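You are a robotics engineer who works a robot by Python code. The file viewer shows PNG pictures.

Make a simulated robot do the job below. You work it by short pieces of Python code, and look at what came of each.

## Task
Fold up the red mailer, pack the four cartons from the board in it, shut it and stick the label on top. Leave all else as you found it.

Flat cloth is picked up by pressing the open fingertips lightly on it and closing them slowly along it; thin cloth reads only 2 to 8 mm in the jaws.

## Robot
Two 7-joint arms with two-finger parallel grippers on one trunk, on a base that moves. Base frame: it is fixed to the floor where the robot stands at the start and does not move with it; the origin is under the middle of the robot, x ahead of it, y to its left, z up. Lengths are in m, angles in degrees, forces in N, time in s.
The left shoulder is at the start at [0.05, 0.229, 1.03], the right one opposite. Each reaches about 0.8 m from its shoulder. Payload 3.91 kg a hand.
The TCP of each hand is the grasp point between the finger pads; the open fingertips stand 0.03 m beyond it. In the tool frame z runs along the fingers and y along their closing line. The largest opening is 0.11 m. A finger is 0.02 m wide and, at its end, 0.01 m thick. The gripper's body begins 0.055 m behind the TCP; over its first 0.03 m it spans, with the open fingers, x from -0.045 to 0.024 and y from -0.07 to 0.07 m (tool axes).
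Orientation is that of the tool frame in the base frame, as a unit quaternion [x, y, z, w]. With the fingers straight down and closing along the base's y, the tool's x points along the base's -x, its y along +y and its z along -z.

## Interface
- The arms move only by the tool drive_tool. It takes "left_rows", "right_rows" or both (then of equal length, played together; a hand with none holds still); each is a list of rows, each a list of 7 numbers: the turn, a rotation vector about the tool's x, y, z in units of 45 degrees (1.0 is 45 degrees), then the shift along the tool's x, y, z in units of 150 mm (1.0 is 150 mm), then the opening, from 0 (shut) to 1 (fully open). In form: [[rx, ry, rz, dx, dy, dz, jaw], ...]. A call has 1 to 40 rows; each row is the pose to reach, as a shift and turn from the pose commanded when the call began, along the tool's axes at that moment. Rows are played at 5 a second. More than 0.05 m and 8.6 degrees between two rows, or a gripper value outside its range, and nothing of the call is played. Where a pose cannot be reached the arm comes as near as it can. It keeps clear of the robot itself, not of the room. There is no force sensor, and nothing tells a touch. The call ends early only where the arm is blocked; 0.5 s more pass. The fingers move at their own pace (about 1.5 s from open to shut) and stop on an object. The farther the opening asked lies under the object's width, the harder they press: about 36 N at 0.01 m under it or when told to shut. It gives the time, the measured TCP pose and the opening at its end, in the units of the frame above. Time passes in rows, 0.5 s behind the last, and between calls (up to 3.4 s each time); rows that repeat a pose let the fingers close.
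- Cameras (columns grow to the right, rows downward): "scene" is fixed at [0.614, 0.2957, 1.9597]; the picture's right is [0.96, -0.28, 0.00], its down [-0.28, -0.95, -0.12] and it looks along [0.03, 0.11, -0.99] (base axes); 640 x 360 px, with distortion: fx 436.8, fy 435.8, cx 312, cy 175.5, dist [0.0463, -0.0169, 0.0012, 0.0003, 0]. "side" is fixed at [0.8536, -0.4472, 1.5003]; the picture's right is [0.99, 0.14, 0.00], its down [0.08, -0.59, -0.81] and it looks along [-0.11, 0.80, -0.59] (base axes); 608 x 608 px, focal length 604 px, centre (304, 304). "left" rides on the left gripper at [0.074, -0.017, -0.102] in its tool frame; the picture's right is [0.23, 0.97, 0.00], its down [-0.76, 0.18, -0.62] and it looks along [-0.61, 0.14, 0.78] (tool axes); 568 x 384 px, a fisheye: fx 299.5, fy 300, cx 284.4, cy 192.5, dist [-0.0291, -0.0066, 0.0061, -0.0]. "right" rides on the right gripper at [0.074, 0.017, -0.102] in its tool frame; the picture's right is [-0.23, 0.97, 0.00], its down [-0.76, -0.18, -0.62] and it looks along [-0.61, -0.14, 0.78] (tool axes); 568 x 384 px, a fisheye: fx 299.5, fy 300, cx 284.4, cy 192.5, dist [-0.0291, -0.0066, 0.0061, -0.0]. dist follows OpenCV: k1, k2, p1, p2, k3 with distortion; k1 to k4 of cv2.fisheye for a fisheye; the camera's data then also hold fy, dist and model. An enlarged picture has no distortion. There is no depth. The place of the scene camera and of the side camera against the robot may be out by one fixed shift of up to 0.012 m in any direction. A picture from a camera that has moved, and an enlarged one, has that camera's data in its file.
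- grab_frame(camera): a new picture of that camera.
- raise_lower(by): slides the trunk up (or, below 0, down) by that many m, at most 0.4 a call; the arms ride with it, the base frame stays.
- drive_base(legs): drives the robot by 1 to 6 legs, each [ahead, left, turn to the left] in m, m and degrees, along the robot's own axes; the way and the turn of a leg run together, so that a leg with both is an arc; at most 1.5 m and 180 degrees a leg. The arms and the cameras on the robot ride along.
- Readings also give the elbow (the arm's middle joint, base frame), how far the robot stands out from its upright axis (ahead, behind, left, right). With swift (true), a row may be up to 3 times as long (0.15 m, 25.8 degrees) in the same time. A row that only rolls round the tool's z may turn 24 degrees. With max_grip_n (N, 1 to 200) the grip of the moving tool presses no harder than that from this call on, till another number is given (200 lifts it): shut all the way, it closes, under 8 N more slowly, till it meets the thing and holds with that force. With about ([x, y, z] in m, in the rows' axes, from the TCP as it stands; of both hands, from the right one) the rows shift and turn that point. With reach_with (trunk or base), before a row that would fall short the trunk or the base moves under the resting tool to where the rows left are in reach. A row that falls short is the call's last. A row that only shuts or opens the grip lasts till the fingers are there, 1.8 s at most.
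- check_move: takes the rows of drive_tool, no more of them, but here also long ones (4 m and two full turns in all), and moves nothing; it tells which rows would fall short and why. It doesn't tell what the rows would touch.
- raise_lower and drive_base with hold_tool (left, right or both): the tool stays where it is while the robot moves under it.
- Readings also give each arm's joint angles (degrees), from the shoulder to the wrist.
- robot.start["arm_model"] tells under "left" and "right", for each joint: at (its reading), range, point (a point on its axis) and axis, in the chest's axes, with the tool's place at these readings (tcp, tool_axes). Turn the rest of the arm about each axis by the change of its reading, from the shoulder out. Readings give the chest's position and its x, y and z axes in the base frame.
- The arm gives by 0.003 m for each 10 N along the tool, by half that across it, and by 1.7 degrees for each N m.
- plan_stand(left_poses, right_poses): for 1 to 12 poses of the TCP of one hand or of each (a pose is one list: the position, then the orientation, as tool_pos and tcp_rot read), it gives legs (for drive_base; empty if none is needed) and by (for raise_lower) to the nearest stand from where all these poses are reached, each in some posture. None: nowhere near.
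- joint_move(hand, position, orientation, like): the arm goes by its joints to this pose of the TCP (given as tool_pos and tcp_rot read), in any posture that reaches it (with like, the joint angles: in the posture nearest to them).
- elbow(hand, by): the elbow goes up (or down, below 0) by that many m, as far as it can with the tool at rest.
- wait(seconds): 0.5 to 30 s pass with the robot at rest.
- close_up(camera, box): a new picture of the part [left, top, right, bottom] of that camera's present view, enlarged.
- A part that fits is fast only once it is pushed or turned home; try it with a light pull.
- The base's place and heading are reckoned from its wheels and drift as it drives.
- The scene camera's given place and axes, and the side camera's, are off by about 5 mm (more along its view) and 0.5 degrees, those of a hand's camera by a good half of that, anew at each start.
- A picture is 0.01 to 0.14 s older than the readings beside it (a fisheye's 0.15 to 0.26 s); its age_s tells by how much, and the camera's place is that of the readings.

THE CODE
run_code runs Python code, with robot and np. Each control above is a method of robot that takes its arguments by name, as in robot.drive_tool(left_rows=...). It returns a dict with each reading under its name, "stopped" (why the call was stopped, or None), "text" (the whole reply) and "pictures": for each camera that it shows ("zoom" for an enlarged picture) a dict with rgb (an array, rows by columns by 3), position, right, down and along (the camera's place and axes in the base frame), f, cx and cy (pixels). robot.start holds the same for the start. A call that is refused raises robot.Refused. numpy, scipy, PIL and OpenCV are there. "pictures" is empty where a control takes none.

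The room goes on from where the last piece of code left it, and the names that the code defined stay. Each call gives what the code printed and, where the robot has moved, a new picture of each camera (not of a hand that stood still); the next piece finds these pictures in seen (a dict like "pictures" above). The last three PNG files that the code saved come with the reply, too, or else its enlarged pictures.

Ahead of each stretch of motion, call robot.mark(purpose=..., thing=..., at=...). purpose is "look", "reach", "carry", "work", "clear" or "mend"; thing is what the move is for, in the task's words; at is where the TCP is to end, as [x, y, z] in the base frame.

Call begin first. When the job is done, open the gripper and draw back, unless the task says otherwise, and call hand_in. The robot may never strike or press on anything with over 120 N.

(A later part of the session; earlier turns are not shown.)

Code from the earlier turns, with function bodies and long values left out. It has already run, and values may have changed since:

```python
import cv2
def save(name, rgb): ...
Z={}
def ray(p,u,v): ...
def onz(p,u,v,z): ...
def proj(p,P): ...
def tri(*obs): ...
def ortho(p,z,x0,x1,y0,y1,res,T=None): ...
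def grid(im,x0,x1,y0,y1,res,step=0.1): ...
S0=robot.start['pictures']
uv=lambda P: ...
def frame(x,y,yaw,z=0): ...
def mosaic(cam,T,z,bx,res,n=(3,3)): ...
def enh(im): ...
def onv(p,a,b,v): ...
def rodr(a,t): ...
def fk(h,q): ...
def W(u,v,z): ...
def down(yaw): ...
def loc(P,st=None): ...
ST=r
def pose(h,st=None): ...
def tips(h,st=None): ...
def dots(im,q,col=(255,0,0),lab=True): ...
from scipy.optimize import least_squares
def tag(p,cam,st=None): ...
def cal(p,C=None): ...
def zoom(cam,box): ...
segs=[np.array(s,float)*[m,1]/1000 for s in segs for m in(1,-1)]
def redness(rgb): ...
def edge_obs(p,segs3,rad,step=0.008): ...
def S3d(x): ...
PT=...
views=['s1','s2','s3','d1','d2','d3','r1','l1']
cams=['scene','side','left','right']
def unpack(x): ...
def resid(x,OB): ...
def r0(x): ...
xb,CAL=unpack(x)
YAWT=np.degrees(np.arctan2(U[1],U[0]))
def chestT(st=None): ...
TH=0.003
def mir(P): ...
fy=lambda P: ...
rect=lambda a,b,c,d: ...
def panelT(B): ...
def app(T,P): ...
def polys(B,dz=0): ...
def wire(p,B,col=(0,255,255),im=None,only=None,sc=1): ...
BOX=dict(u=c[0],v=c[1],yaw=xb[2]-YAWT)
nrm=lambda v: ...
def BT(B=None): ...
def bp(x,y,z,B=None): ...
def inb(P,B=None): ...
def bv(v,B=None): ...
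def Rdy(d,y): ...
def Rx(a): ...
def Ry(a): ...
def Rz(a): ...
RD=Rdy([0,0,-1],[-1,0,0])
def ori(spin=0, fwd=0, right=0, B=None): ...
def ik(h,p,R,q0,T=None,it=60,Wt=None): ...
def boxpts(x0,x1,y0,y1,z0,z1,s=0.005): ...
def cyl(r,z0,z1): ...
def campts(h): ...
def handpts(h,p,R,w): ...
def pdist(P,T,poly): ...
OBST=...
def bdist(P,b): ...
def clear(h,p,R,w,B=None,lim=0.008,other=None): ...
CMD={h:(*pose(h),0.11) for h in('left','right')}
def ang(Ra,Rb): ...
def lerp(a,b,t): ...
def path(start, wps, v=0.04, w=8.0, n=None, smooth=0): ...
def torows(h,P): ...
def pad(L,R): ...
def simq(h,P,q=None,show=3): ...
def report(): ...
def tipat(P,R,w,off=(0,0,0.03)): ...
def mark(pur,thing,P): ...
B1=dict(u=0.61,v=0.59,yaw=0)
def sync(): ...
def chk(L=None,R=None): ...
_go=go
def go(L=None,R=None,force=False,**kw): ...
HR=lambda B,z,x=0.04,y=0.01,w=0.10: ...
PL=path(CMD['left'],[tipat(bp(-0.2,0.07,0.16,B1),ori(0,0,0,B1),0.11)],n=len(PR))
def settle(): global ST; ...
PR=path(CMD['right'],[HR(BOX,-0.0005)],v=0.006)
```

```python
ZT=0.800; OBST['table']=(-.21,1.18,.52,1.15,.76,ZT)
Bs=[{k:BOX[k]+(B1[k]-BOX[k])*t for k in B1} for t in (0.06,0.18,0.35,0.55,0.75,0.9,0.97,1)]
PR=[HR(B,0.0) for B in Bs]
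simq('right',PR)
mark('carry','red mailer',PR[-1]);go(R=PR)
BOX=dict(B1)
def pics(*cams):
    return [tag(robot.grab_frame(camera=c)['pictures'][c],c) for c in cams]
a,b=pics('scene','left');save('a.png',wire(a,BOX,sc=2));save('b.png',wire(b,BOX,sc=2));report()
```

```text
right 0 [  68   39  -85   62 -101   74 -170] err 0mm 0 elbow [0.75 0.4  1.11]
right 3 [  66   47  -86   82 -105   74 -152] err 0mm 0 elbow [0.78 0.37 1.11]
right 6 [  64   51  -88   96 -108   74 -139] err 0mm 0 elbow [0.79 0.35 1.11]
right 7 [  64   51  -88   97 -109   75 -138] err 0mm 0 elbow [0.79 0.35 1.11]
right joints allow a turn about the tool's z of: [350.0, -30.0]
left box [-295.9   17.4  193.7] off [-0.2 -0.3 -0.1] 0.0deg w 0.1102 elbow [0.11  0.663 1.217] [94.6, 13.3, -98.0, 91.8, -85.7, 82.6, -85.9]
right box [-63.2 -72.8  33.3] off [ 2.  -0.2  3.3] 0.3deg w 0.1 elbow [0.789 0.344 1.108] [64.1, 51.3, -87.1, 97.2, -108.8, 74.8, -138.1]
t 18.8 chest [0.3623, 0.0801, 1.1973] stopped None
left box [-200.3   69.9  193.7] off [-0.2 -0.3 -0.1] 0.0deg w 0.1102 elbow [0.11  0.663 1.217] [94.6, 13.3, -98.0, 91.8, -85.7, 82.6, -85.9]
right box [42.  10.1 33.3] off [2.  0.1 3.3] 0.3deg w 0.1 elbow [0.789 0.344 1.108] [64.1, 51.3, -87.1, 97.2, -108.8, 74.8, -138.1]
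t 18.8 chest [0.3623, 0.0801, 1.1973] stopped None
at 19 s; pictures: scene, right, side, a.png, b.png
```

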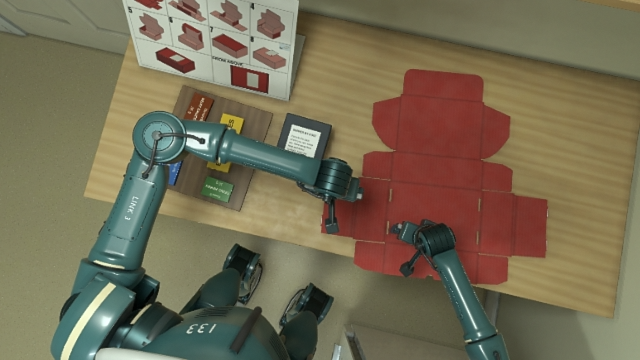

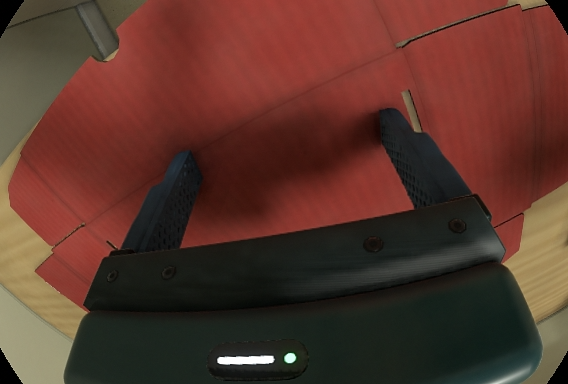

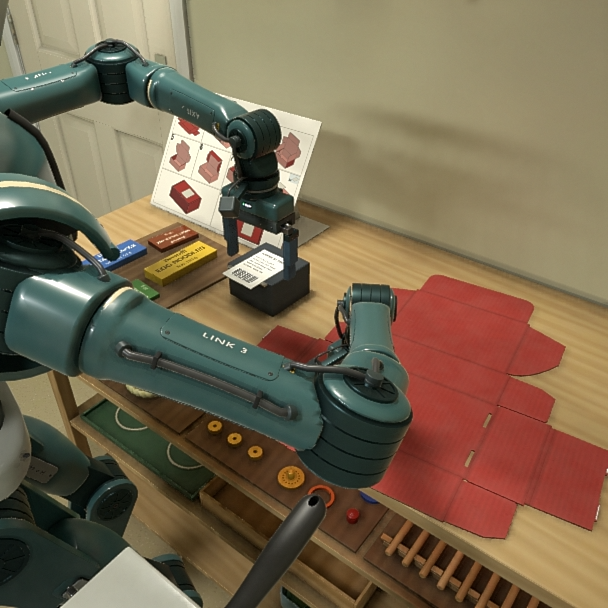

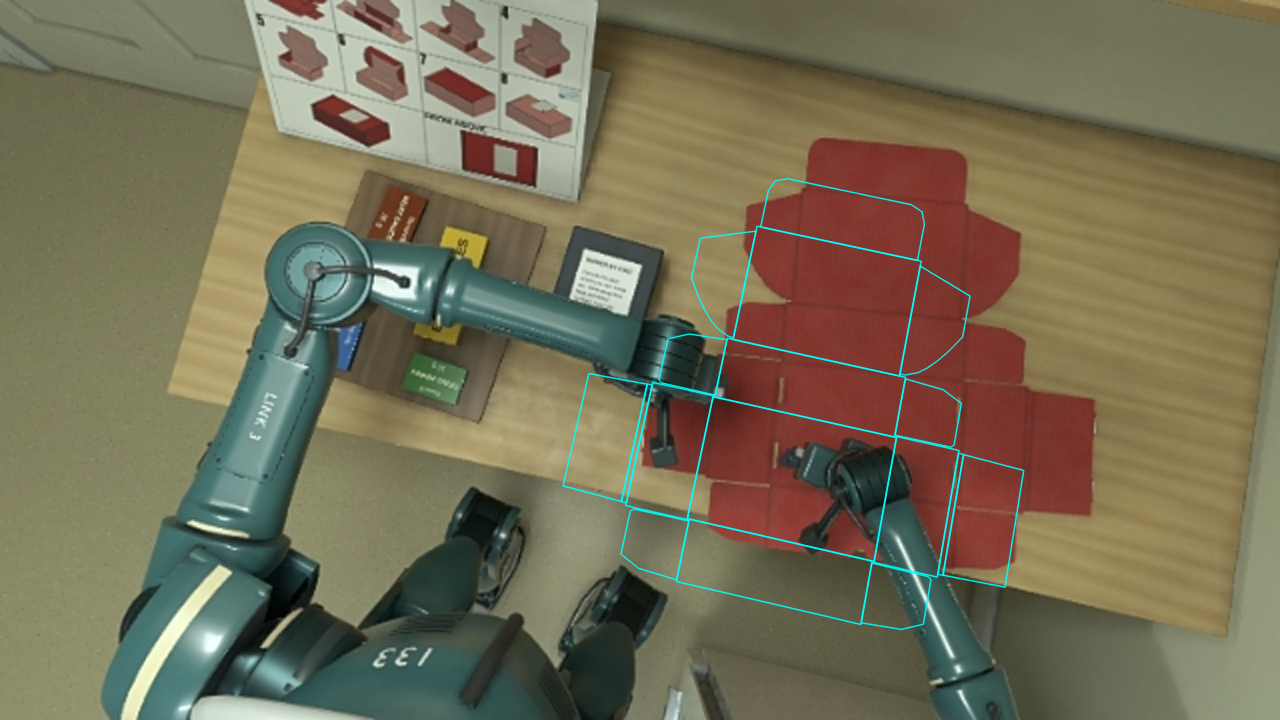

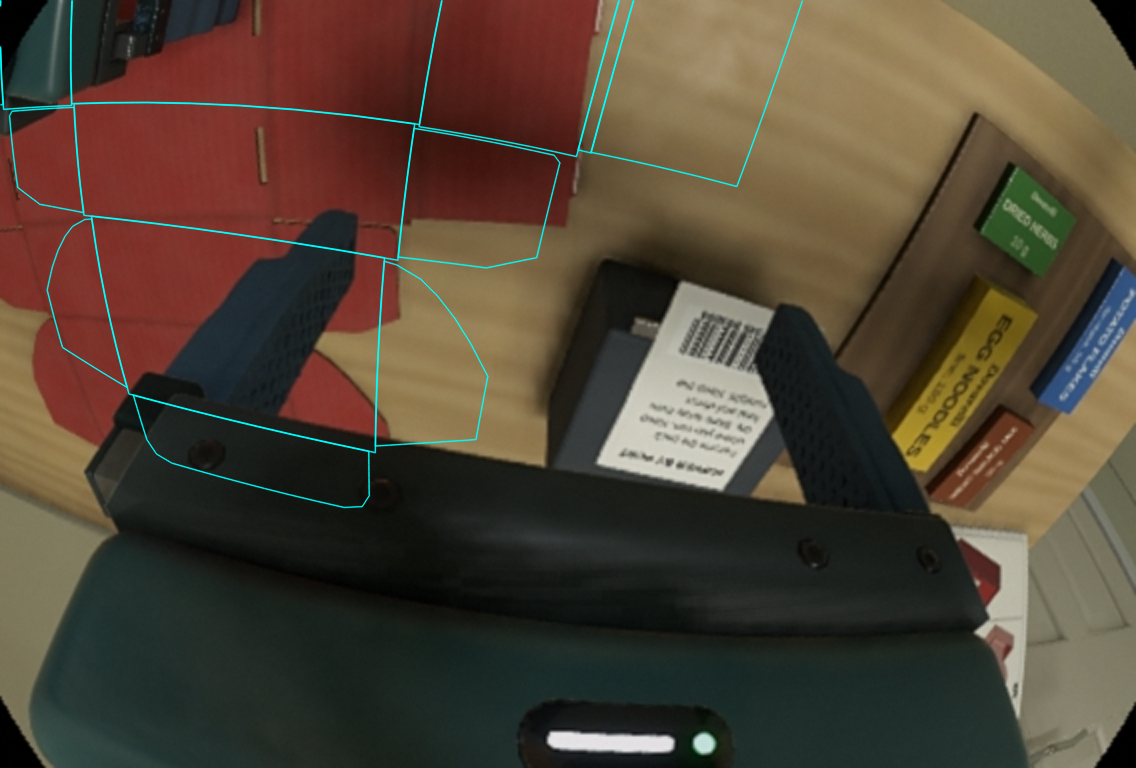

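```python
def zoomat(cam,P,r):
    p0=cal(tag(robot.grab_frame(camera=cam)['pictures'][cam],cam));H,Wd=p0['rgb'].shape[:2]
    q=proj(p0,np.array(P)+np.array([[0,0,0]]+[s*r*p0[k] for k in('right','down') for s in(-1,1)]))
    return zoom(cam,[max(0,q[:,0].min()),max(0,q[:,1].min()),min(Wd,q[:,0].max()),min(H,q[:,1].max())])
def flatsegs(B): return [app(BT(B),np.c_[s*0.9983,[TH,TH]]) for s in segs]
def fitflat(B,views,rads=(12,6,3),keep=None):
    B=dict(B)
    sel=[i for i,s in enumerate(segs) if keep is None or keep(s.mean(0))]
    for rad in rads:
        OB=[edge_obs(p,[flatsegs(B)[i] for i in sel],rad) for p in views]
        def f(x):
            S=np.array(flatsegs(dict(u=x[0],v=x[1],yaw=x[2])))[sel];r=[]
            for p,o in zip(views,OB):
                if len(o)==0: continue
                i=o[:,0].astype(int);u=proj(cal(p),S[i,0]+(S[i,1]-S[i,0])*o[:,1:2]);r.append(((u-o[:,2:4])*o[:,4:6]).sum(1))
            return np.concatenate(r)
        s=least_squares(f,[B['u'],B['v'],B['yaw']],loss='cauchy',x_scale='jac');B.update(u=s.x[0],v=s.x[1],yaw=s.x[2])
    print({k:round(float(B[k]),4) for k in('u','v','yaw')},len(s.fun),'median px',np.median(abs(s.fun)).round(2));return B
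v1=zoom('scene',[310,55,560,300])
BOX=fitflat(dict(u=0.694,v=0.669,yaw=7.3),[v1])
v2=zoom('left',[0,0,320,230]);v3=zoom('right',[0,0,568,260])
fitflat(BOX,[v2],(5,3));fitflat(BOX,[v3],(6,3))
save('a.png',wire(v1,BOX,sc=1));save('b.png',wire(v3,BOX));save('c.png',wire(v2,BOX));report()
```

```text
{'u': 0.6947, 'v': 0.6696, 'yaw': 6.4748} 140 median px 0.24
{'u': 0.6972, 'v': 0.6703, 'yaw': 6.5891} 97 median px 0.31
{'u': 0.6927, 'v': 0.6663, 'yaw': 6.3112} 79 median px 0.26
left box [-284.3   22.5  193.7] off [-0.2 -0.3 -0.1] 0.0deg w 0.1102 elbow [0.11  0.663 1.217] [94.6, 13.3, -98.0, 91.8, -85.7, 82.6, -85.9]
right box [-50.2 -64.3  33.3] off [ 2.  -0.1  3.3] 0.3deg w 0.1 elbow [0.789 0.344 1.108] [64.1, 51.3, -87.1, 97.2, -108.8, 74.8, -138.1]
t 18.8 chest [0.3623, 0.0801, 1.1973] stopped None
at 19 s; pictures: a.png, b.png, c.png
```

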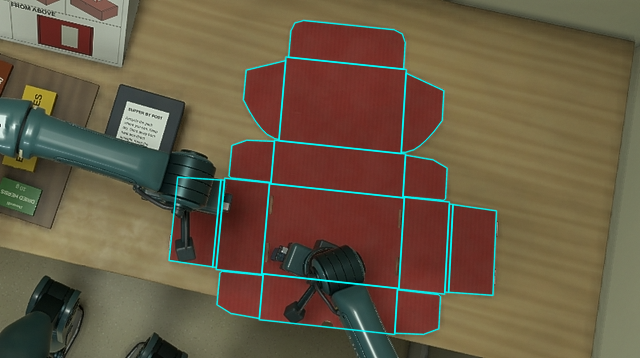

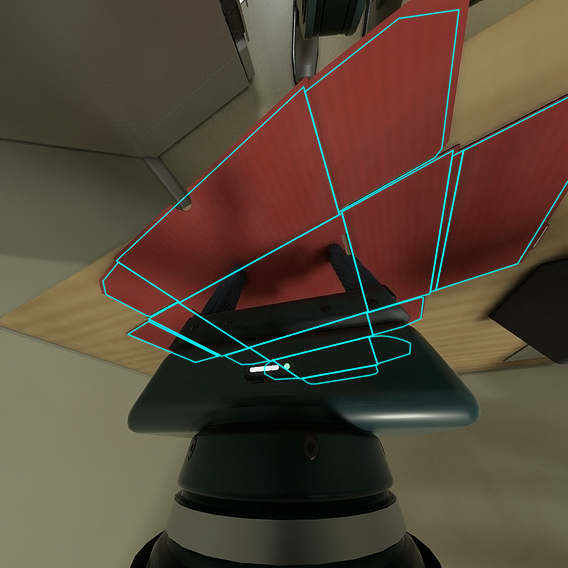

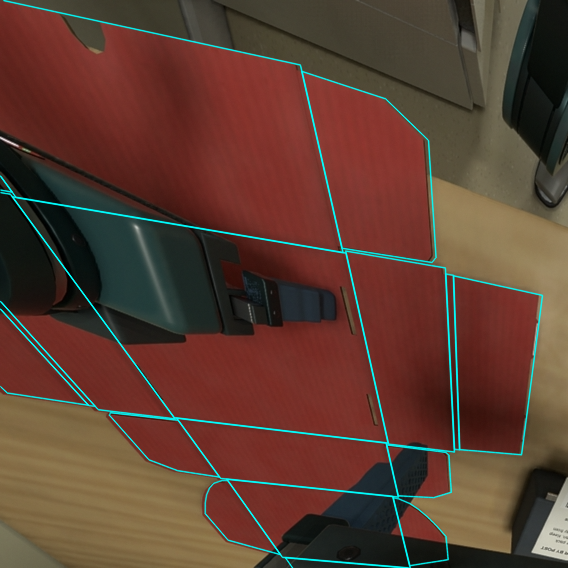

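```python
def fwire(p,h,im=None,st=None,col=(255,255,0)):
    q=cal(p);im=(p['rgb'] if im is None else im).copy();P,R=pose(h,st);w=(st or ST)[h+'_gripper_width']/2
    for s in(-1,1):
        c=[(-.01,0),(.01,0),(.01,.01),(-.01,.01)]
        L=[[(a,s*(w+b),.03),(a2,s*(w+b2),.03)] for (a,b),(a2,b2) in zip(c,c[1:]+c[:1])]+[[(a,s*(w+b),.03),(a,s*(w+b),.008 if b else -0.02)] for a,b in c]
        for l in L:
            X=np.array(l)@R.T+P
            if ((X-q['position'])@q['along']).min()<0.01: continue
            u=proj(q,X)
            if abs(u).max()<5000: cv2.polylines(im,[np.round(u*16).astype(np.int32)],False,col,1,cv2.LINE_AA,4)
    return im
FZ={}
ims=[]
for h in('left','right'):
    t=tips(h)
    for i in(0,1):
        FZ[h,i]=zoomat(h,t[4*i:4*i+4].mean(0)-pose(h)[1][:,2]*0.006,0.018);ims.append(fwire(FZ[h,i],h,np.clip(FZ[h,i]['rgb']*1.6,0,255).astype(np.uint8)))
save('a.png',np.vstack([np.hstack(ims[:2]),np.hstack(ims[2:])]))
FZ['x']=zoomat('left',tips('right')[4:].mean(0),0.035);FZ['y']=zoomat('scene',tips('right')[4:].mean(0),0.04)
save('b.png',fwire(FZ['x'],'right',np.clip(FZ['x']['rgb']*1.6,0,255).astype(np.uint8)));save('c.png',fwire(FZ['y'],'right',np.clip(FZ['y']['rgb']*1.6,0,255).astype(np.uint8)))
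```

```text
at 19 s; pictures: a.png, b.png, c.png
```

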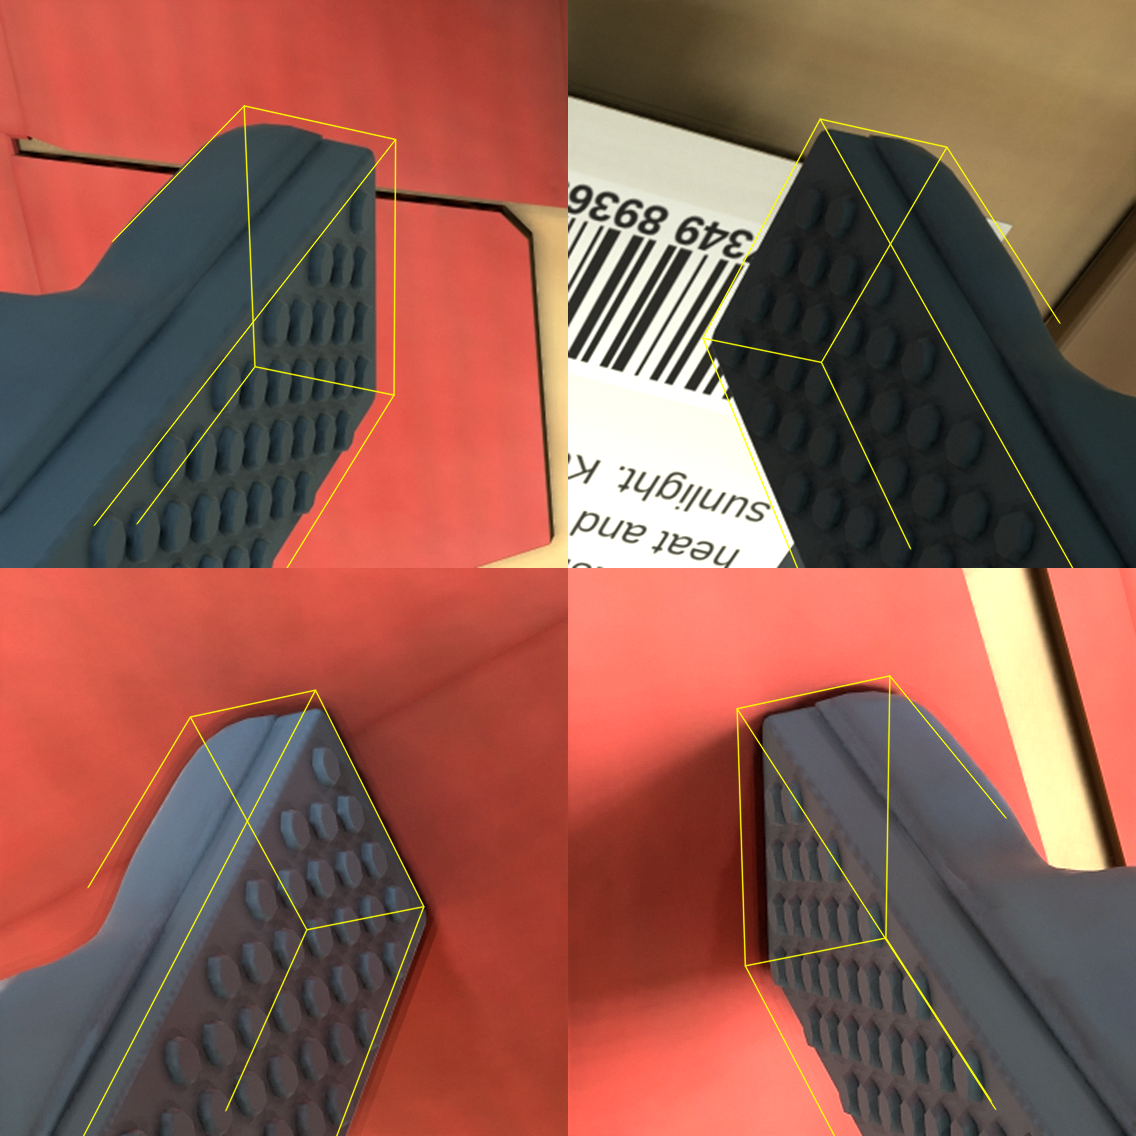

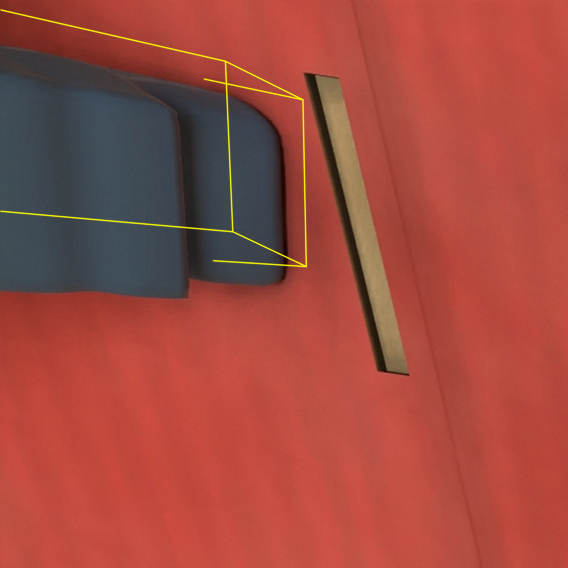

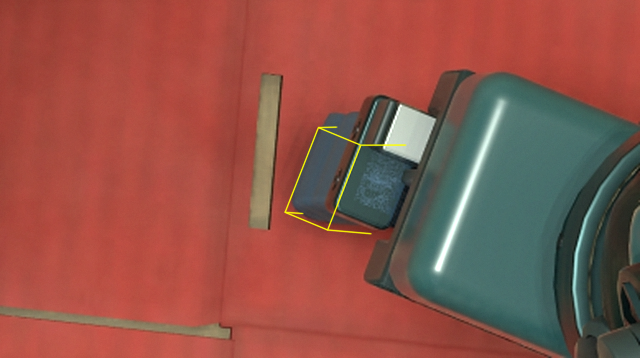

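```python
def tp(h,x,y,z,st=None):
    p,R=pose(h,st);return p+R@[x,y,z]
wl,wr=ST['left_gripper_width']/2+.0007,ST['right_gripper_width']/2+.0007
PT2=[(FZ['left',0],tp('left',.0097,-wl,.0297),(376,151)),(FZ['left',0],tp('left',-.0097,-wl,.0297),(377,397)),(FZ['left',1],tp('left',.0097,wl,.0297),(256,128)),(FZ['left',1],tp('left',-.0097,wl,.0297),(143,346)),
(FZ['right',0],tp('right',.0097,-wr,.0297),(321,140)),(FZ['right',0],tp('right',-.0097,-wr,.0297),(428,350)),(FZ['right',1],tp('right',.0097,wr,.0297),(195,150)),(FZ['right',1],tp('right',-.0097,wr,.0297),(203,412)),
(FZ['x'],tp('right',.01,wr+.009,.0297),(283,113)),(FZ['x'],tp('right',-.01,wr+.009,.0297),(288,285)),(FZ['y'],tp('right',.01,wr+.009,.0297),(292,203)),(FZ['y'],tp('right',-.01,wr+.009,.0297),(327,113))]
PTS=[(p,P,u,3.0) for p,P,u in PT[:8]]+[(p,P,u,5.0) for p,P,u in PT2]
v4=zoom('right',[20,0,300,230]);v5=zoom('right',[300,0,560,230]);v6=zoom('side',[400,250,608,560])
c=uv(np.array([xb[0],xb[1],0]))
STATES=[(dict(u=c[0],v=c[1],yaw=xb[2]-YAWT),[Z[k] for k in views]),(dict(BOX),[v1,v2,v4,v5,v6])]
SC=0.9983
def flatsegs(B,sc=None): return [app(BT(B),np.c_[s*(sc or SC),[TH,TH]]) for s in segs]
def bundle(rads=(9,5,3)):
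    global CAL,SC
    for rad in rads:
        OB=[[edge_obs(p,flatsegs(B),rad) for p in vs] for B,vs in STATES]
        def f(x):
            C={c:x[6*i:6*i+6] for i,c in enumerate(cams)};r=[]
            for k,((B,vs),ob) in enumerate(zip(STATES,OB)):
                y=x[25+3*k:28+3*k];S=np.array(flatsegs(dict(u=y[0],v=y[1],yaw=y[2]),x[24]))
                for p,o in zip(vs,ob):
                    if len(o)==0: continue
                    i=o[:,0].astype(int);u=proj(cal(p,C),S[i,0]+(S[i,1]-S[i,0])*o[:,1:2]);r.append(((u-o[:,2:4])*o[:,4:6]).sum(1)/2.5)
            for p,P,u,sg in PTS: r.append((proj(cal(p,C),P)[0]-u)/sg)
            for c in('scene','side'): r.append(C[c]/np.array([.008,.008,.02,.02,.02,.01]))
            for c in('left','right'): r.append(C[c]/np.array([.004,.004,.004,.002,.002,.003]))
            return np.concatenate(r)
        x=np.r_[np.concatenate([CAL[c] for c in cams]),SC,np.concatenate([[B['u'],B['v'],B['yaw']] for B,_ in STATES])]
        s=least_squares(f,x,loss='soft_l1',x_scale='jac');x=s.x
        CAL={c:x[6*i:6*i+6] for i,c in enumerate(cams)};SC=x[24]
        for k,(B,_) in enumerate(STATES): B.update(u=x[25+3*k],v=x[26+3*k],yaw=x[27+3*k])
    print(s.cost,SC);[print(c,np.degrees(v[:3]),v[3:]*1e3) for c,v in CAL.items()]
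    print([np.round(proj(cal(p),P)[0]-u).astype(int).tolist() for p,P,u,_ in PTS])
bundle();BOX=dict(STATES[1][0]);print(BOX)
for v in(v1,v2,v4,v5,v6): fitflat(BOX,[v],(5,3))
```

```text
47.58884225947776 0.9996176951813293
scene [ 0.093  -0.0817  0.3296] [-3.56   17.0584 -0.484 ]
side [ 0.2121 -0.1955  0.9274] [14.4347 19.0644 -3.7179]
left [ 0.1479 -0.029   0.0248] [-0.3237  1.8556 -1.3652]
right [0.1279 0.2535 0.3595] [ 1.0067  0.7983 -3.5596]
[[-1, 1], [-1, 0], [0, -1], [-1, 1], [2, -4], [2, -3], [0, 0], [1, 1], [0, 7], [0, 6], [-16, 2], [-14, -5], [-3, -3], [-4, -3], [0, -4], [0, -15], [12, 3], [11, -4], [-3, -2], [-6, 3]]
{'u': np.float64(0.6955709928099815), 'v': np.float64(0.6665791832347928), 'yaw': np.float64(6.162469112563931)}
{'u': 0.6951, 'v': 0.6665, 'yaw': 6.1855} 141 median px 0.24
{'u': 0.6966, 'v': 0.6676, 'yaw': 6.3136} 98 median px 0.24
{'u': 0.6945, 'v': 0.6663, 'yaw': 6.0429} 29 median px 0.22
{'u': 0.6958, 'v': 0.6673, 'yaw': 6.5093} 25 median px 0.64
{'u': 0.6954, 'v': 0.6661, 'yaw': 6.2136} 106 median px 0.24
at 19 s; pictures: 108_zoom.png, 109_zoom.png, 110_zoom.png
```

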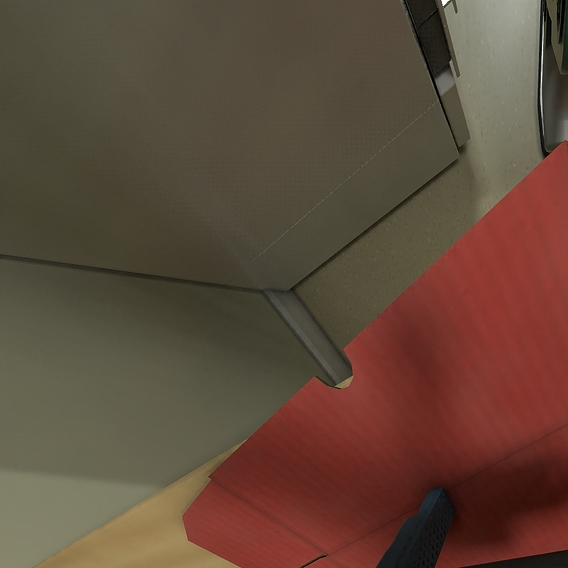

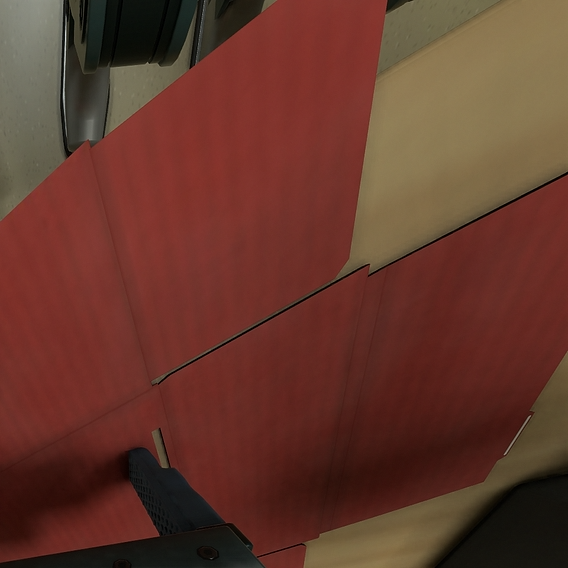

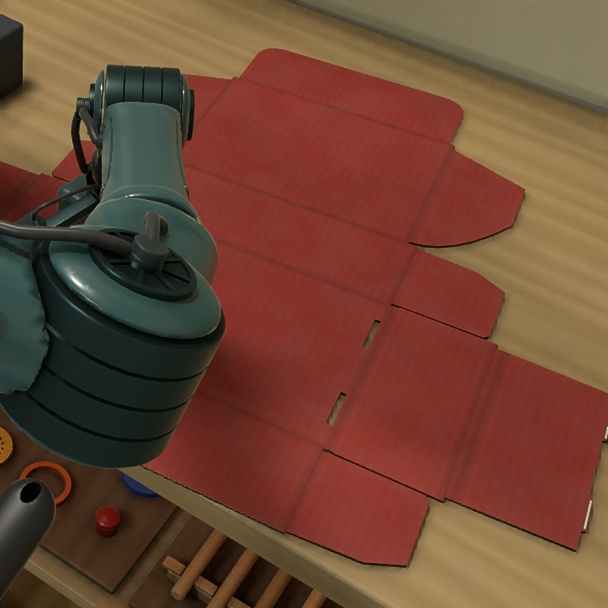

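```python
sc0=cal(tag(S0['scene'],'scene'));print('edge',uv(onz(sc0,85,197,ZT)),uv(onz(sc0,614,317,ZT)),uv(onz(cal(v5),567,0,ZT)),uv(onz(cal(v5),385,75,ZT)))
ps=cal(Z['dp_s']);print('disp',[uv(onz(ps,a,b,0.873)) for a,b in((236,35),(448,93),(392,284),(177,226))],[uv(onz(ps,a,b,0.876)) for a,b in((335,335),(197,296))])
def ori2(spin=0,fwd=0,right=0,B=None): return BT(B)[:3,:3]@Rx(fwd)@Ry(-right)@Rz(spin)@RD
def ppt(B,n,x,y,dz=0): return app(panelT(B)[n],[x,y,dz])   # point of a panel, flat coordinates
def upd(B=None,**k):
    B=dict(B or BOX);B.update(k);return B
hold=tipat(bp(0.055,0.005,-0.001),ori(-20),0.07)
up=lambda P,dz:(P[0]+[0,0,dz],P[1],P[2])
wL=0.07
def frontpose(th,fwd=20,gap=0.0):
    R=ori2(-90,fwd,20);B=upd(front=th)
    if th<=90-fwd: P=ppt(B,'front',-0.08,-0.1623,-TH/2);off=(0,-wL/2+gap,0.017)
    else: P=ppt(B,'front',-0.08+0.004,-0.1623+0.013,-TH/2);off=(0,-wL/2+gap,0.03)
    return tipat(P,R,wL,off)
for th in(0,15,30,50,70,90,105):
    P=frontpose(th);print(th,inb(P[0]),clear('left',*P,B=upd(front=th),other=hold))
print(clear('right',*hold,B=upd(front=110)))
pre=frontpose(0,gap=0.012)
PL=path(CMD['left'],[up(pre,0.10),pre],smooth=1)
simq('left',PL+[frontpose(t) for t in(15,30,50,70,90,105)])
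```

```text
edge [-0.2103  0.5211  0.8   ] [1.1807 0.5139 0.8   ] [0.466  0.5228 0.8   ] [0.5066 0.5165 0.8   ]
disp [array([0.2669, 0.84  , 0.873 ]), array([0.3842, 0.8331, 0.873 ]), array([0.3767, 0.7262, 0.873 ]), array([0.2591, 0.7323, 0.873 ])] [array([0.3532, 0.693 , 0.876 ]), array([0.278 , 0.6978, 0.876 ])]
0 [-0.0858 -0.1349  0.027 ] {'f+:front': 6.2, 'f-:front': 0.1}
15 [-0.0858 -0.1325  0.0479] {'f-:front': 0.1}
30 [-0.0858 -0.1248  0.0676] {'f-:front': 0.1}
50 [-0.0858 -0.1072  0.0894] {'f-:front': 0.2}
70 [-0.0858 -0.0831  0.1039] {'f-:front': -0.0}
90 [-0.0863 -0.0598  0.1078] {'f-:front': -1.2}
105 [-0.0863 -0.0422  0.1058] {'f-:front': -1.2}
{'f+:base': -0.3, 'f+:table': -1.0, 'f-:base': -0.3, 'f-:table': -1.0}
left 0 [ 95  10 -99  92 -88  82 -89] err 0mm 0 elbow [0.13 0.66 1.22]
left 3 [  94   -1 -102   90  -96   79 -100] err 0mm 0 elbow [0.19 0.64 1.22]
left 6 [  94  -12 -105   86 -103   75 -112] err 0mm 0 elbow [0.24 0.62 1.21]
left 9 [  91  -23 -109   79 -110   70 -127] err 0mm 0 elbow [0.29 0.58 1.2 ]
left 11 [  55  -23  -86   74 -152   86 -158] err 10mm 1 elbow [0.27 0.53 1.04]
left 12 [  49  -23  -86   70 -158   83 -161] err 10mm 1 elbow [0.27 0.52 1.02]
left 13 [  43  -23  -85   65 -164   78 -163] err 12mm 1 elbow [0.26 0.5  1.  ]
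left 14 [  52  -23  -90   67 -153   78 -159] err 2mm 1 elbow [0.27 0.53 1.03]
left 15 [  56  -23  -90   68 -150   80 -158] err 0mm 0 elbow [0.27 0.54 1.04]
left 18 [  62  -19  -84   68 -144   80 -166] err 0mm 0 elbow [0.26 0.57 1.07]
left 19 [  63  -18  -83   66 -144   78 -168] err 0mm 0 elbow [0.26 0.57 1.07]
at 19 s; pictures: none, as the robot has not moved
```

```python
OBST['table']=(-.21,1.18,.516,1.15,.76,ZT)
def frontpose(th,fwd=24,gap=0.0,right=42,X=-0.085):
    R=ori2(90,fwd,right);B=upd(front=th)
    if th<=90-fwd: P=ppt(B,'front',X,-0.1623,-TH/2);off=(0,wL/2-gap,0.015)
    else: P=ppt(B,'front',X+0.015*np.sin(np.radians(right))-0.01*np.cos(np.radians(right)),-0.1623+0.015*np.cos(np.radians(right))+0.01*np.sin(np.radians(right)),-TH/2);off=(-0.01,wL/2-gap,0.03)
    return tipat(P,R,wL,off)
wL=0.08
for th in(0,15,30,50,66,75,90,105):
    P=frontpose(th);print(th,inb(P[0]),clear('left',*P,B=upd(front=th),other=hold))
pre=frontpose(0,gap=-0.0);pre=(pre[0]+bv([0,-0.012,0]),pre[1],pre[2]);print(clear('left',*pre))
PL=path(CMD['left'],[up(pre,0.10),pre],smooth=1)
simq('left',PL+[frontpose(t) for t in(15,30,50,70,90,105)])
PR=path(CMD['right'],[up(CMD['right'],0.02),up(hold,0.02),hold],v=0.02,smooth=1,n=10)
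print(len(PL),len(PR),chk(PL+[frontpose(t) for t in(15,30,50,70,90,105)],PR))
for i,(a,b) in enumerate(zip(*pad(PL,PR))): print(i,clear('left',*a,other=b),end=';')
```

```text
0 [-0.095  -0.1303  0.0265] {'f+:front': 0.1}
15 [-0.095  -0.1279  0.0474] {'f+:front': 0.2}
30 [-0.095  -0.1202  0.0671] {'f+:front': 0.2}
50 [-0.095  -0.1026  0.0889] {'f+:front': 0.3}
66 [-0.095  -0.0837  0.1012] {'f+:front': -0.0}
75 [-0.095  -0.0745  0.1047] {'f+:front': -0.0}
90 [-0.095  -0.0582  0.1072] {'f+:front': 0.0}
105 [-0.095  -0.0419  0.1055] {'f+:front': 0.0}
{}
left 0 [ 93  13 -97  93 -87  79 -77] err 0mm 0 elbow [0.11 0.66 1.21]
left 3 [ 89  10 -97  97 -96  66 -49] err 0mm 0 elbow [0.13 0.66 1.19]
left 6 [  84    5  -98  100 -115   59  -13] err 0mm 0 elbow [0.16 0.65 1.16]
left 9 [  74   -4  -99   97 -142   62   21] err 0mm 0 elbow [0.2  0.63 1.11]
left 12 [  61  -13 -104   85 -164   63   42] err 0mm 0 elbow [0.23 0.58 1.05]
left 15 [  69  -13 -110   85 -159   58   49] err 0mm 0 elbow [0.24 0.59 1.09]
left 18 [  76   -7 -106   85 -150   53   42] err 0mm 0 elbow [0.21 0.62 1.12]
left 19 [  77   -6 -107   84 -149   50   40] err 0mm 0 elbow [0.21 0.62 1.12]
14 10 True
0 {};1 {};2 {};3 {};4 {};5 {};6 {};7 {};8 {};9 {};10 {};11 {};12 {};13 {};
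at 19 s; pictures: scene, side
```

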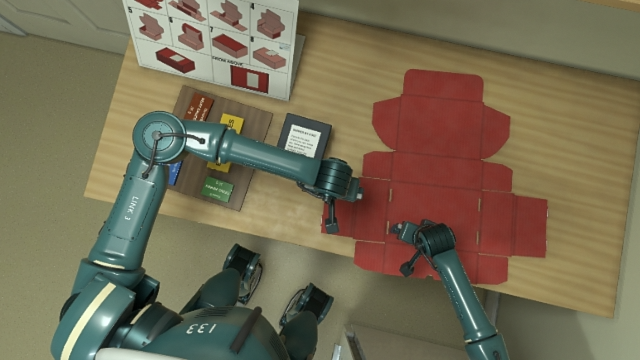

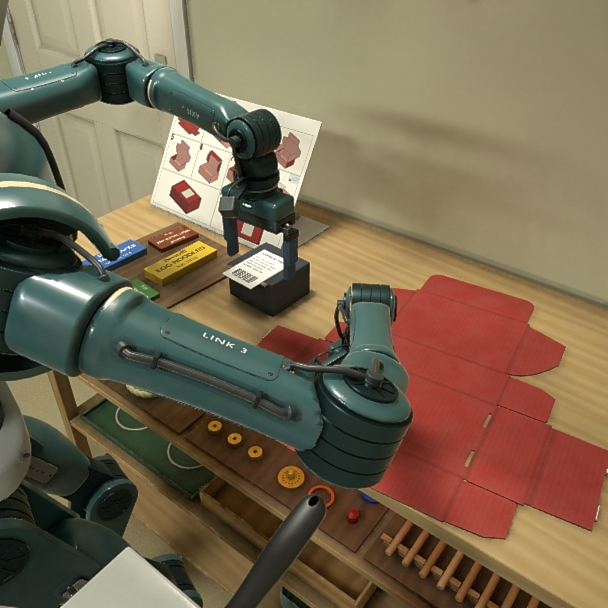

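```python
mark('reach','front wall of the red mailer',PL[-1]);go(PL,PR)
def look(B=None,cs=('scene','left','right'),c=None,r=0.2,only=None):
    B=B or BOX
    for i,cam in enumerate(cs):
        p=zoomat(cam,bp(0,0,0.04) if c is None else c,r) if cam in('scene','side') else pics(cam)[0]
        save('v%d.png'%i,wire(p,B,only=only,sc=1 if cam in('scene','side') else 1.5));LAST[cam]=p
LAST={}
look(cs=('left',))
```

```text
left joints allow a turn about the tool's z of: [240.0, -120.0]
right joints allow a turn about the tool's z of: [340.0, -10.0]
left box [ -94.6 -143.9   24.9] off [ 0.4 -1.6 -1.6] 0.3deg w 0.0807 elbow [0.248 0.574 1.062] [64.0, -16.4, -114.9, 79.6, -164.2, 56.3, 53.1]
right box [55.7  3.4 32.4] off [ 0.7 -1.6  3.4] 0.4deg w 0.0702 elbow [0.765 0.388 1.105] [67.3, 42.5, -83.7, 64.6, -101.4, 74.8, -159.8]
t 22.1 chest [0.3619, 0.0799, 1.1973] stopped None
at 22 s; pictures: scene, right, left, side, v0.png
```

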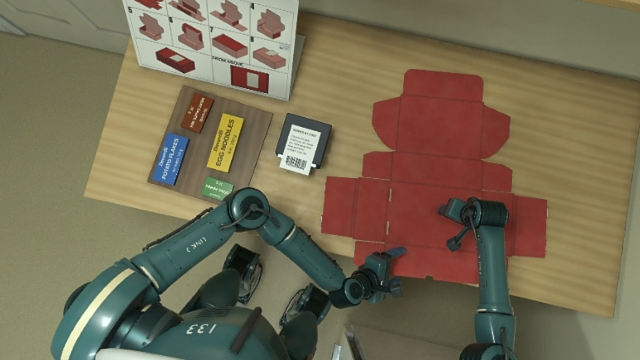

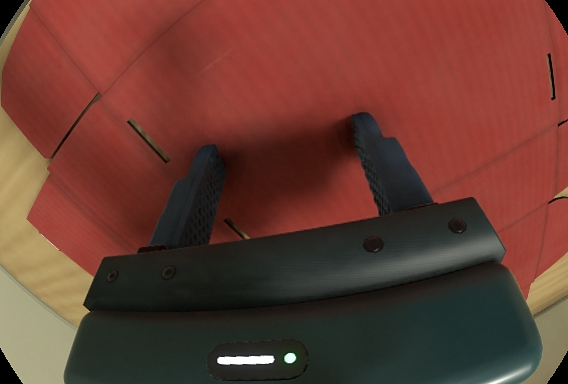

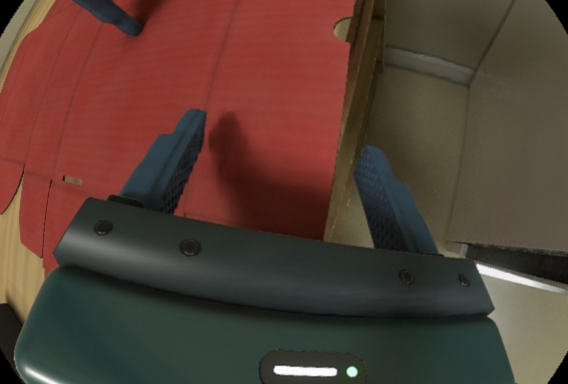

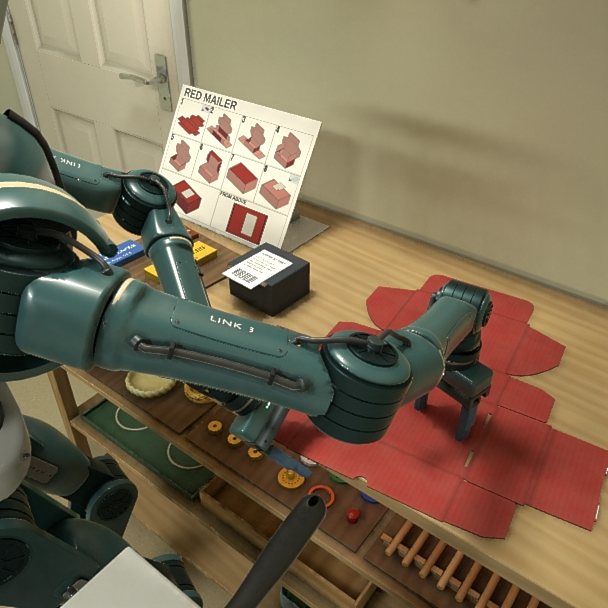

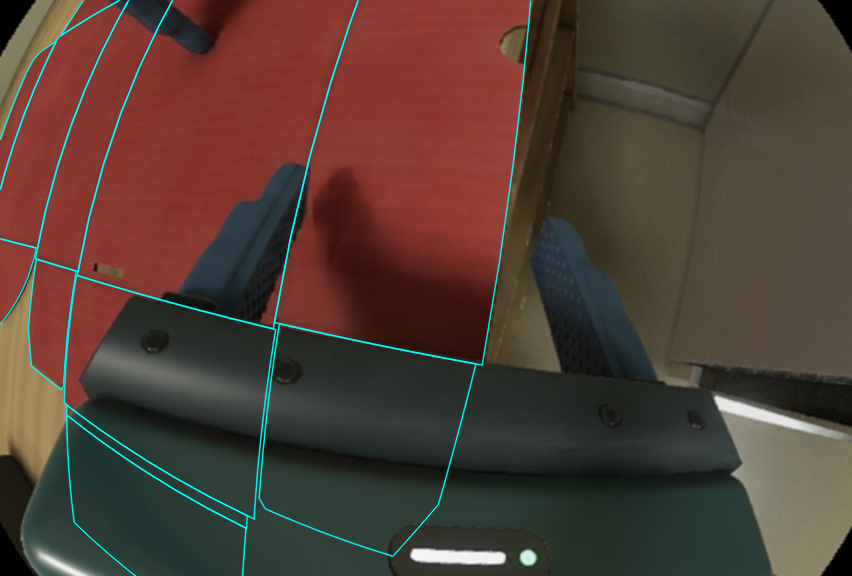

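```python
PL=[lerp(CMD['left'],frontpose(0,gap=0.002),0.6),frontpose(0,gap=0.002)]+[frontpose(t,gap=0.002 if t<60 else 0.001) for t in(3,8,15,24,34,44,55,66,78,90,100,108,112)]
mark('work','front wall of the red mailer',PL[-1]);go(PL,max_grip_n=6)
pa=pics('left')[0];save('a.png',wire(pa,upd(front=112),only=['base','front','efL','efR'],sc=1.5))
```

```text
left joints allow a turn about the tool's z of: [250.0, -160.0]
left box [-95.7 -37.9 101.3] off [-0.6 -2.4 -1.5] 0.2deg w 0.0807 elbow [0.208 0.622 1.122] [76.4, -6.2, -107.2, 83.0, -149.7, 49.2, 40.4]
right box [55.9  5.  32.3] off [0.9 0.  3.3] 0.4deg w 0.0705 elbow [0.764 0.39  1.109] [67.1, 42.4, -83.7, 64.5, -101.5, 74.2, -159.6]
t 25.4 chest [0.3626, 0.0794, 1.1992] stopped None
at 25 s; pictures: scene, left, side, a.png
```

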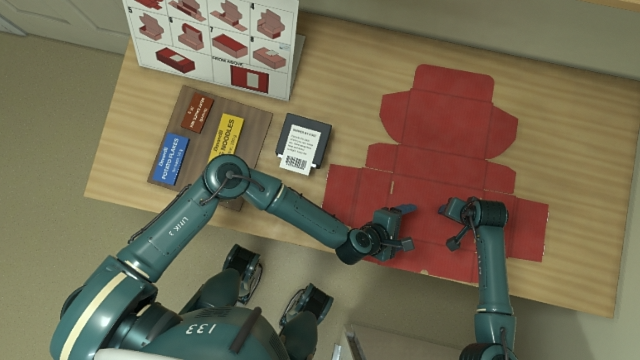

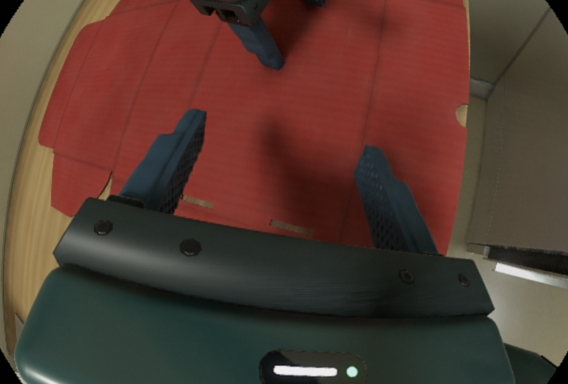

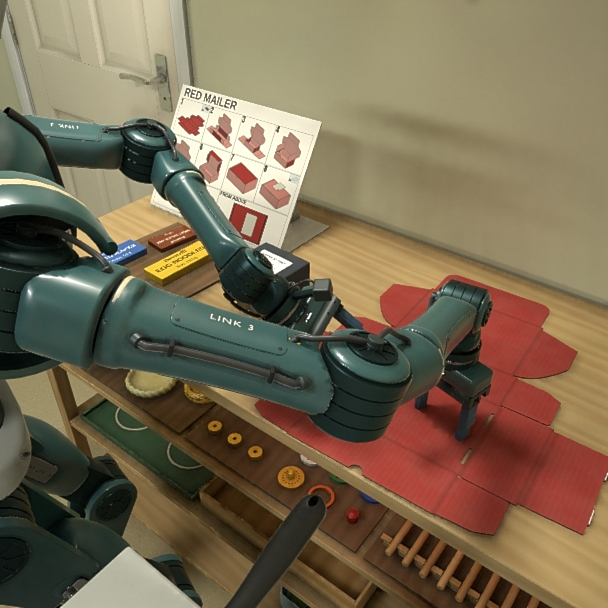

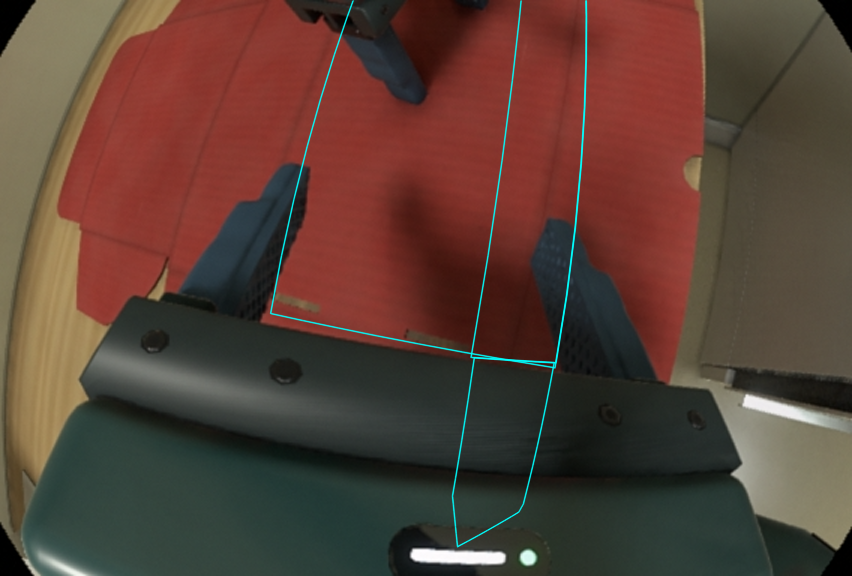

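```python
v1=zoom('scene',[310,55,560,300]);v6=zoom('side',[380,260,608,560])
BOX=fitflat(dict(u=0.702,v=0.675,yaw=2),[v1,v6],(14,8,4),keep=lambda m:m[1]>-0.08)
v7=zoom('side',[240,380,520,560]);v8=zoom('left',[300,0,540,260])
save('a.png',wire(v1,BOX));save('b.png',wire(v7,BOX));save('c.png',wire(v8,BOX));report()
```

```text
{'u': 0.6928, 'v': 0.6773, 'yaw': 1.5731} 225 median px 0.25
left box [-89.8 -56.2 101.3] off [-0.4 -2.5 -1.5] 0.2deg w 0.0807 elbow [0.208 0.622 1.122] [76.4, -6.2, -107.2, 83.0, -149.7, 49.2, 40.4]
right box [57.8 -1.3 32.3] off [0.9 0.1 3.3] 0.4deg w 0.0705 elbow [0.764 0.39  1.109] [67.1, 42.4, -83.7, 64.5, -101.5, 74.2, -159.6]
t 25.4 chest [0.3626, 0.0794, 1.1992] stopped None
at 25 s; pictures: a.png, b.png, c.png
```

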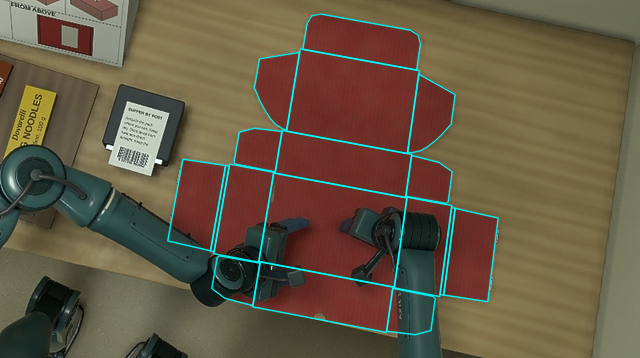

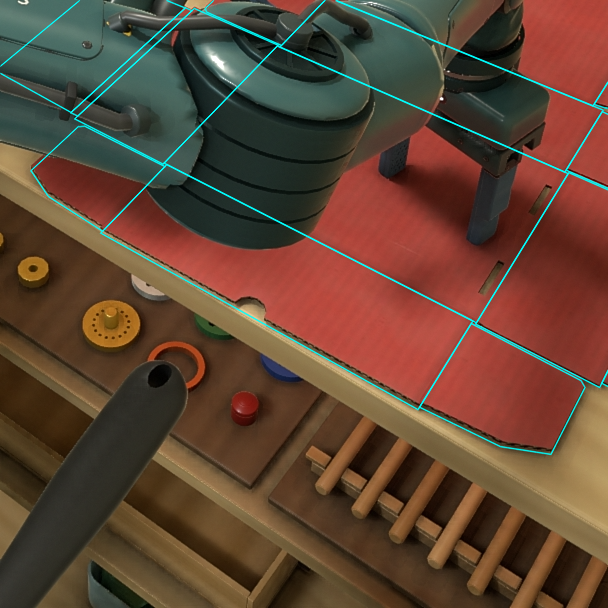

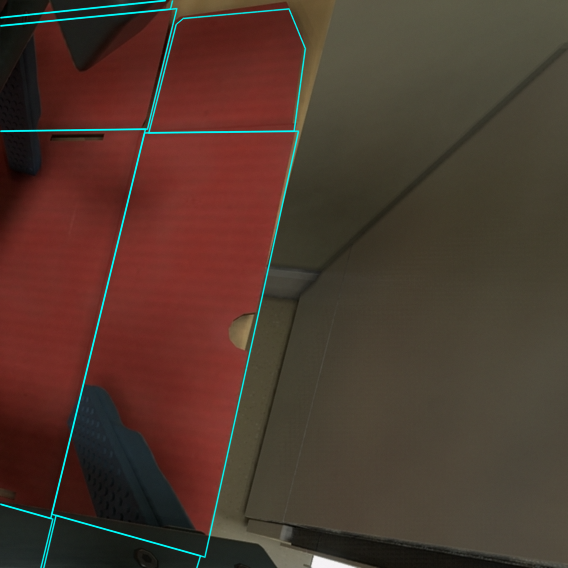

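```python
def hook(B,z,y=-0.046): return tipat(bp(-0.1168,y,z,B),ori2(90,0,35,B),0.0,(-0.01,0,0.03))
PL=path(CMD['left'],[hook(BOX,0.03),hook(BOX,0.008)],smooth=1,v=0.025)
PR=path(CMD['right'],[up(CMD['right'],0.025)],n=3)
for i,(a,b) in enumerate(zip(*pad(PL,PR))): print(i,clear('left',*a,other=b),end=';')
mark('mend','red mailer',PL[-1]);go(PL,PR,max_grip_n=30)
p=zoomat('left',bp(-0.1168,-0.043,0.003),0.035)
def slots(p,B,im):
    for sx in(-1,1):
        for sy in(-1,1):
            u=proj(cal(p),[bp(sx*a,sy*b,TH,B) for a,b in rect(.1145,.119,.026,.060)])
            if abs(u).max()<3000: cv2.polylines(im,[np.round(u*16).astype(np.int32)],True,(0,255,0),1,cv2.LINE_AA,4)
    return im
save('a.png',slots(p,BOX,fwire(p,'left')))
p=zoomat('right',bp(-0.1168,-0.043,0.01),0.04);save('b.png',slots(p,BOX,fwire(p,'left')))
```

```text
0 {};1 {};2 {};3 {};4 {};5 {'f+:base': 5.0, 'f+:outL': 7.7, 'f-:base': 5.0, 'f-:outL': 7.7};left joints allow a turn about the tool's z of: [190.0, -200.0]
right joints allow a turn about the tool's z of: [330.0, -10.0]
left box [-125.3  -47.7   36.8] off [ 0.5 -1.7 -1.5] 0.2deg w 0.024 elbow [0.182 0.629 1.107] [73.8, -1.1, -108.6, 73.6, -108.7, 34.0, 12.2]
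right box [57.7 -2.7 55. ] off [ 0.7 -1.3  1. ] 0.2deg w 0.0705 elbow [0.768 0.383 1.114] [68.9, 44.0, -83.3, 67.3, -101.1, 76.7, -158.6]
t 27.1 chest [0.363, 0.0795, 1.1995] stopped None
at 28 s; pictures: scene, right, left, side, a.png, b.png
```

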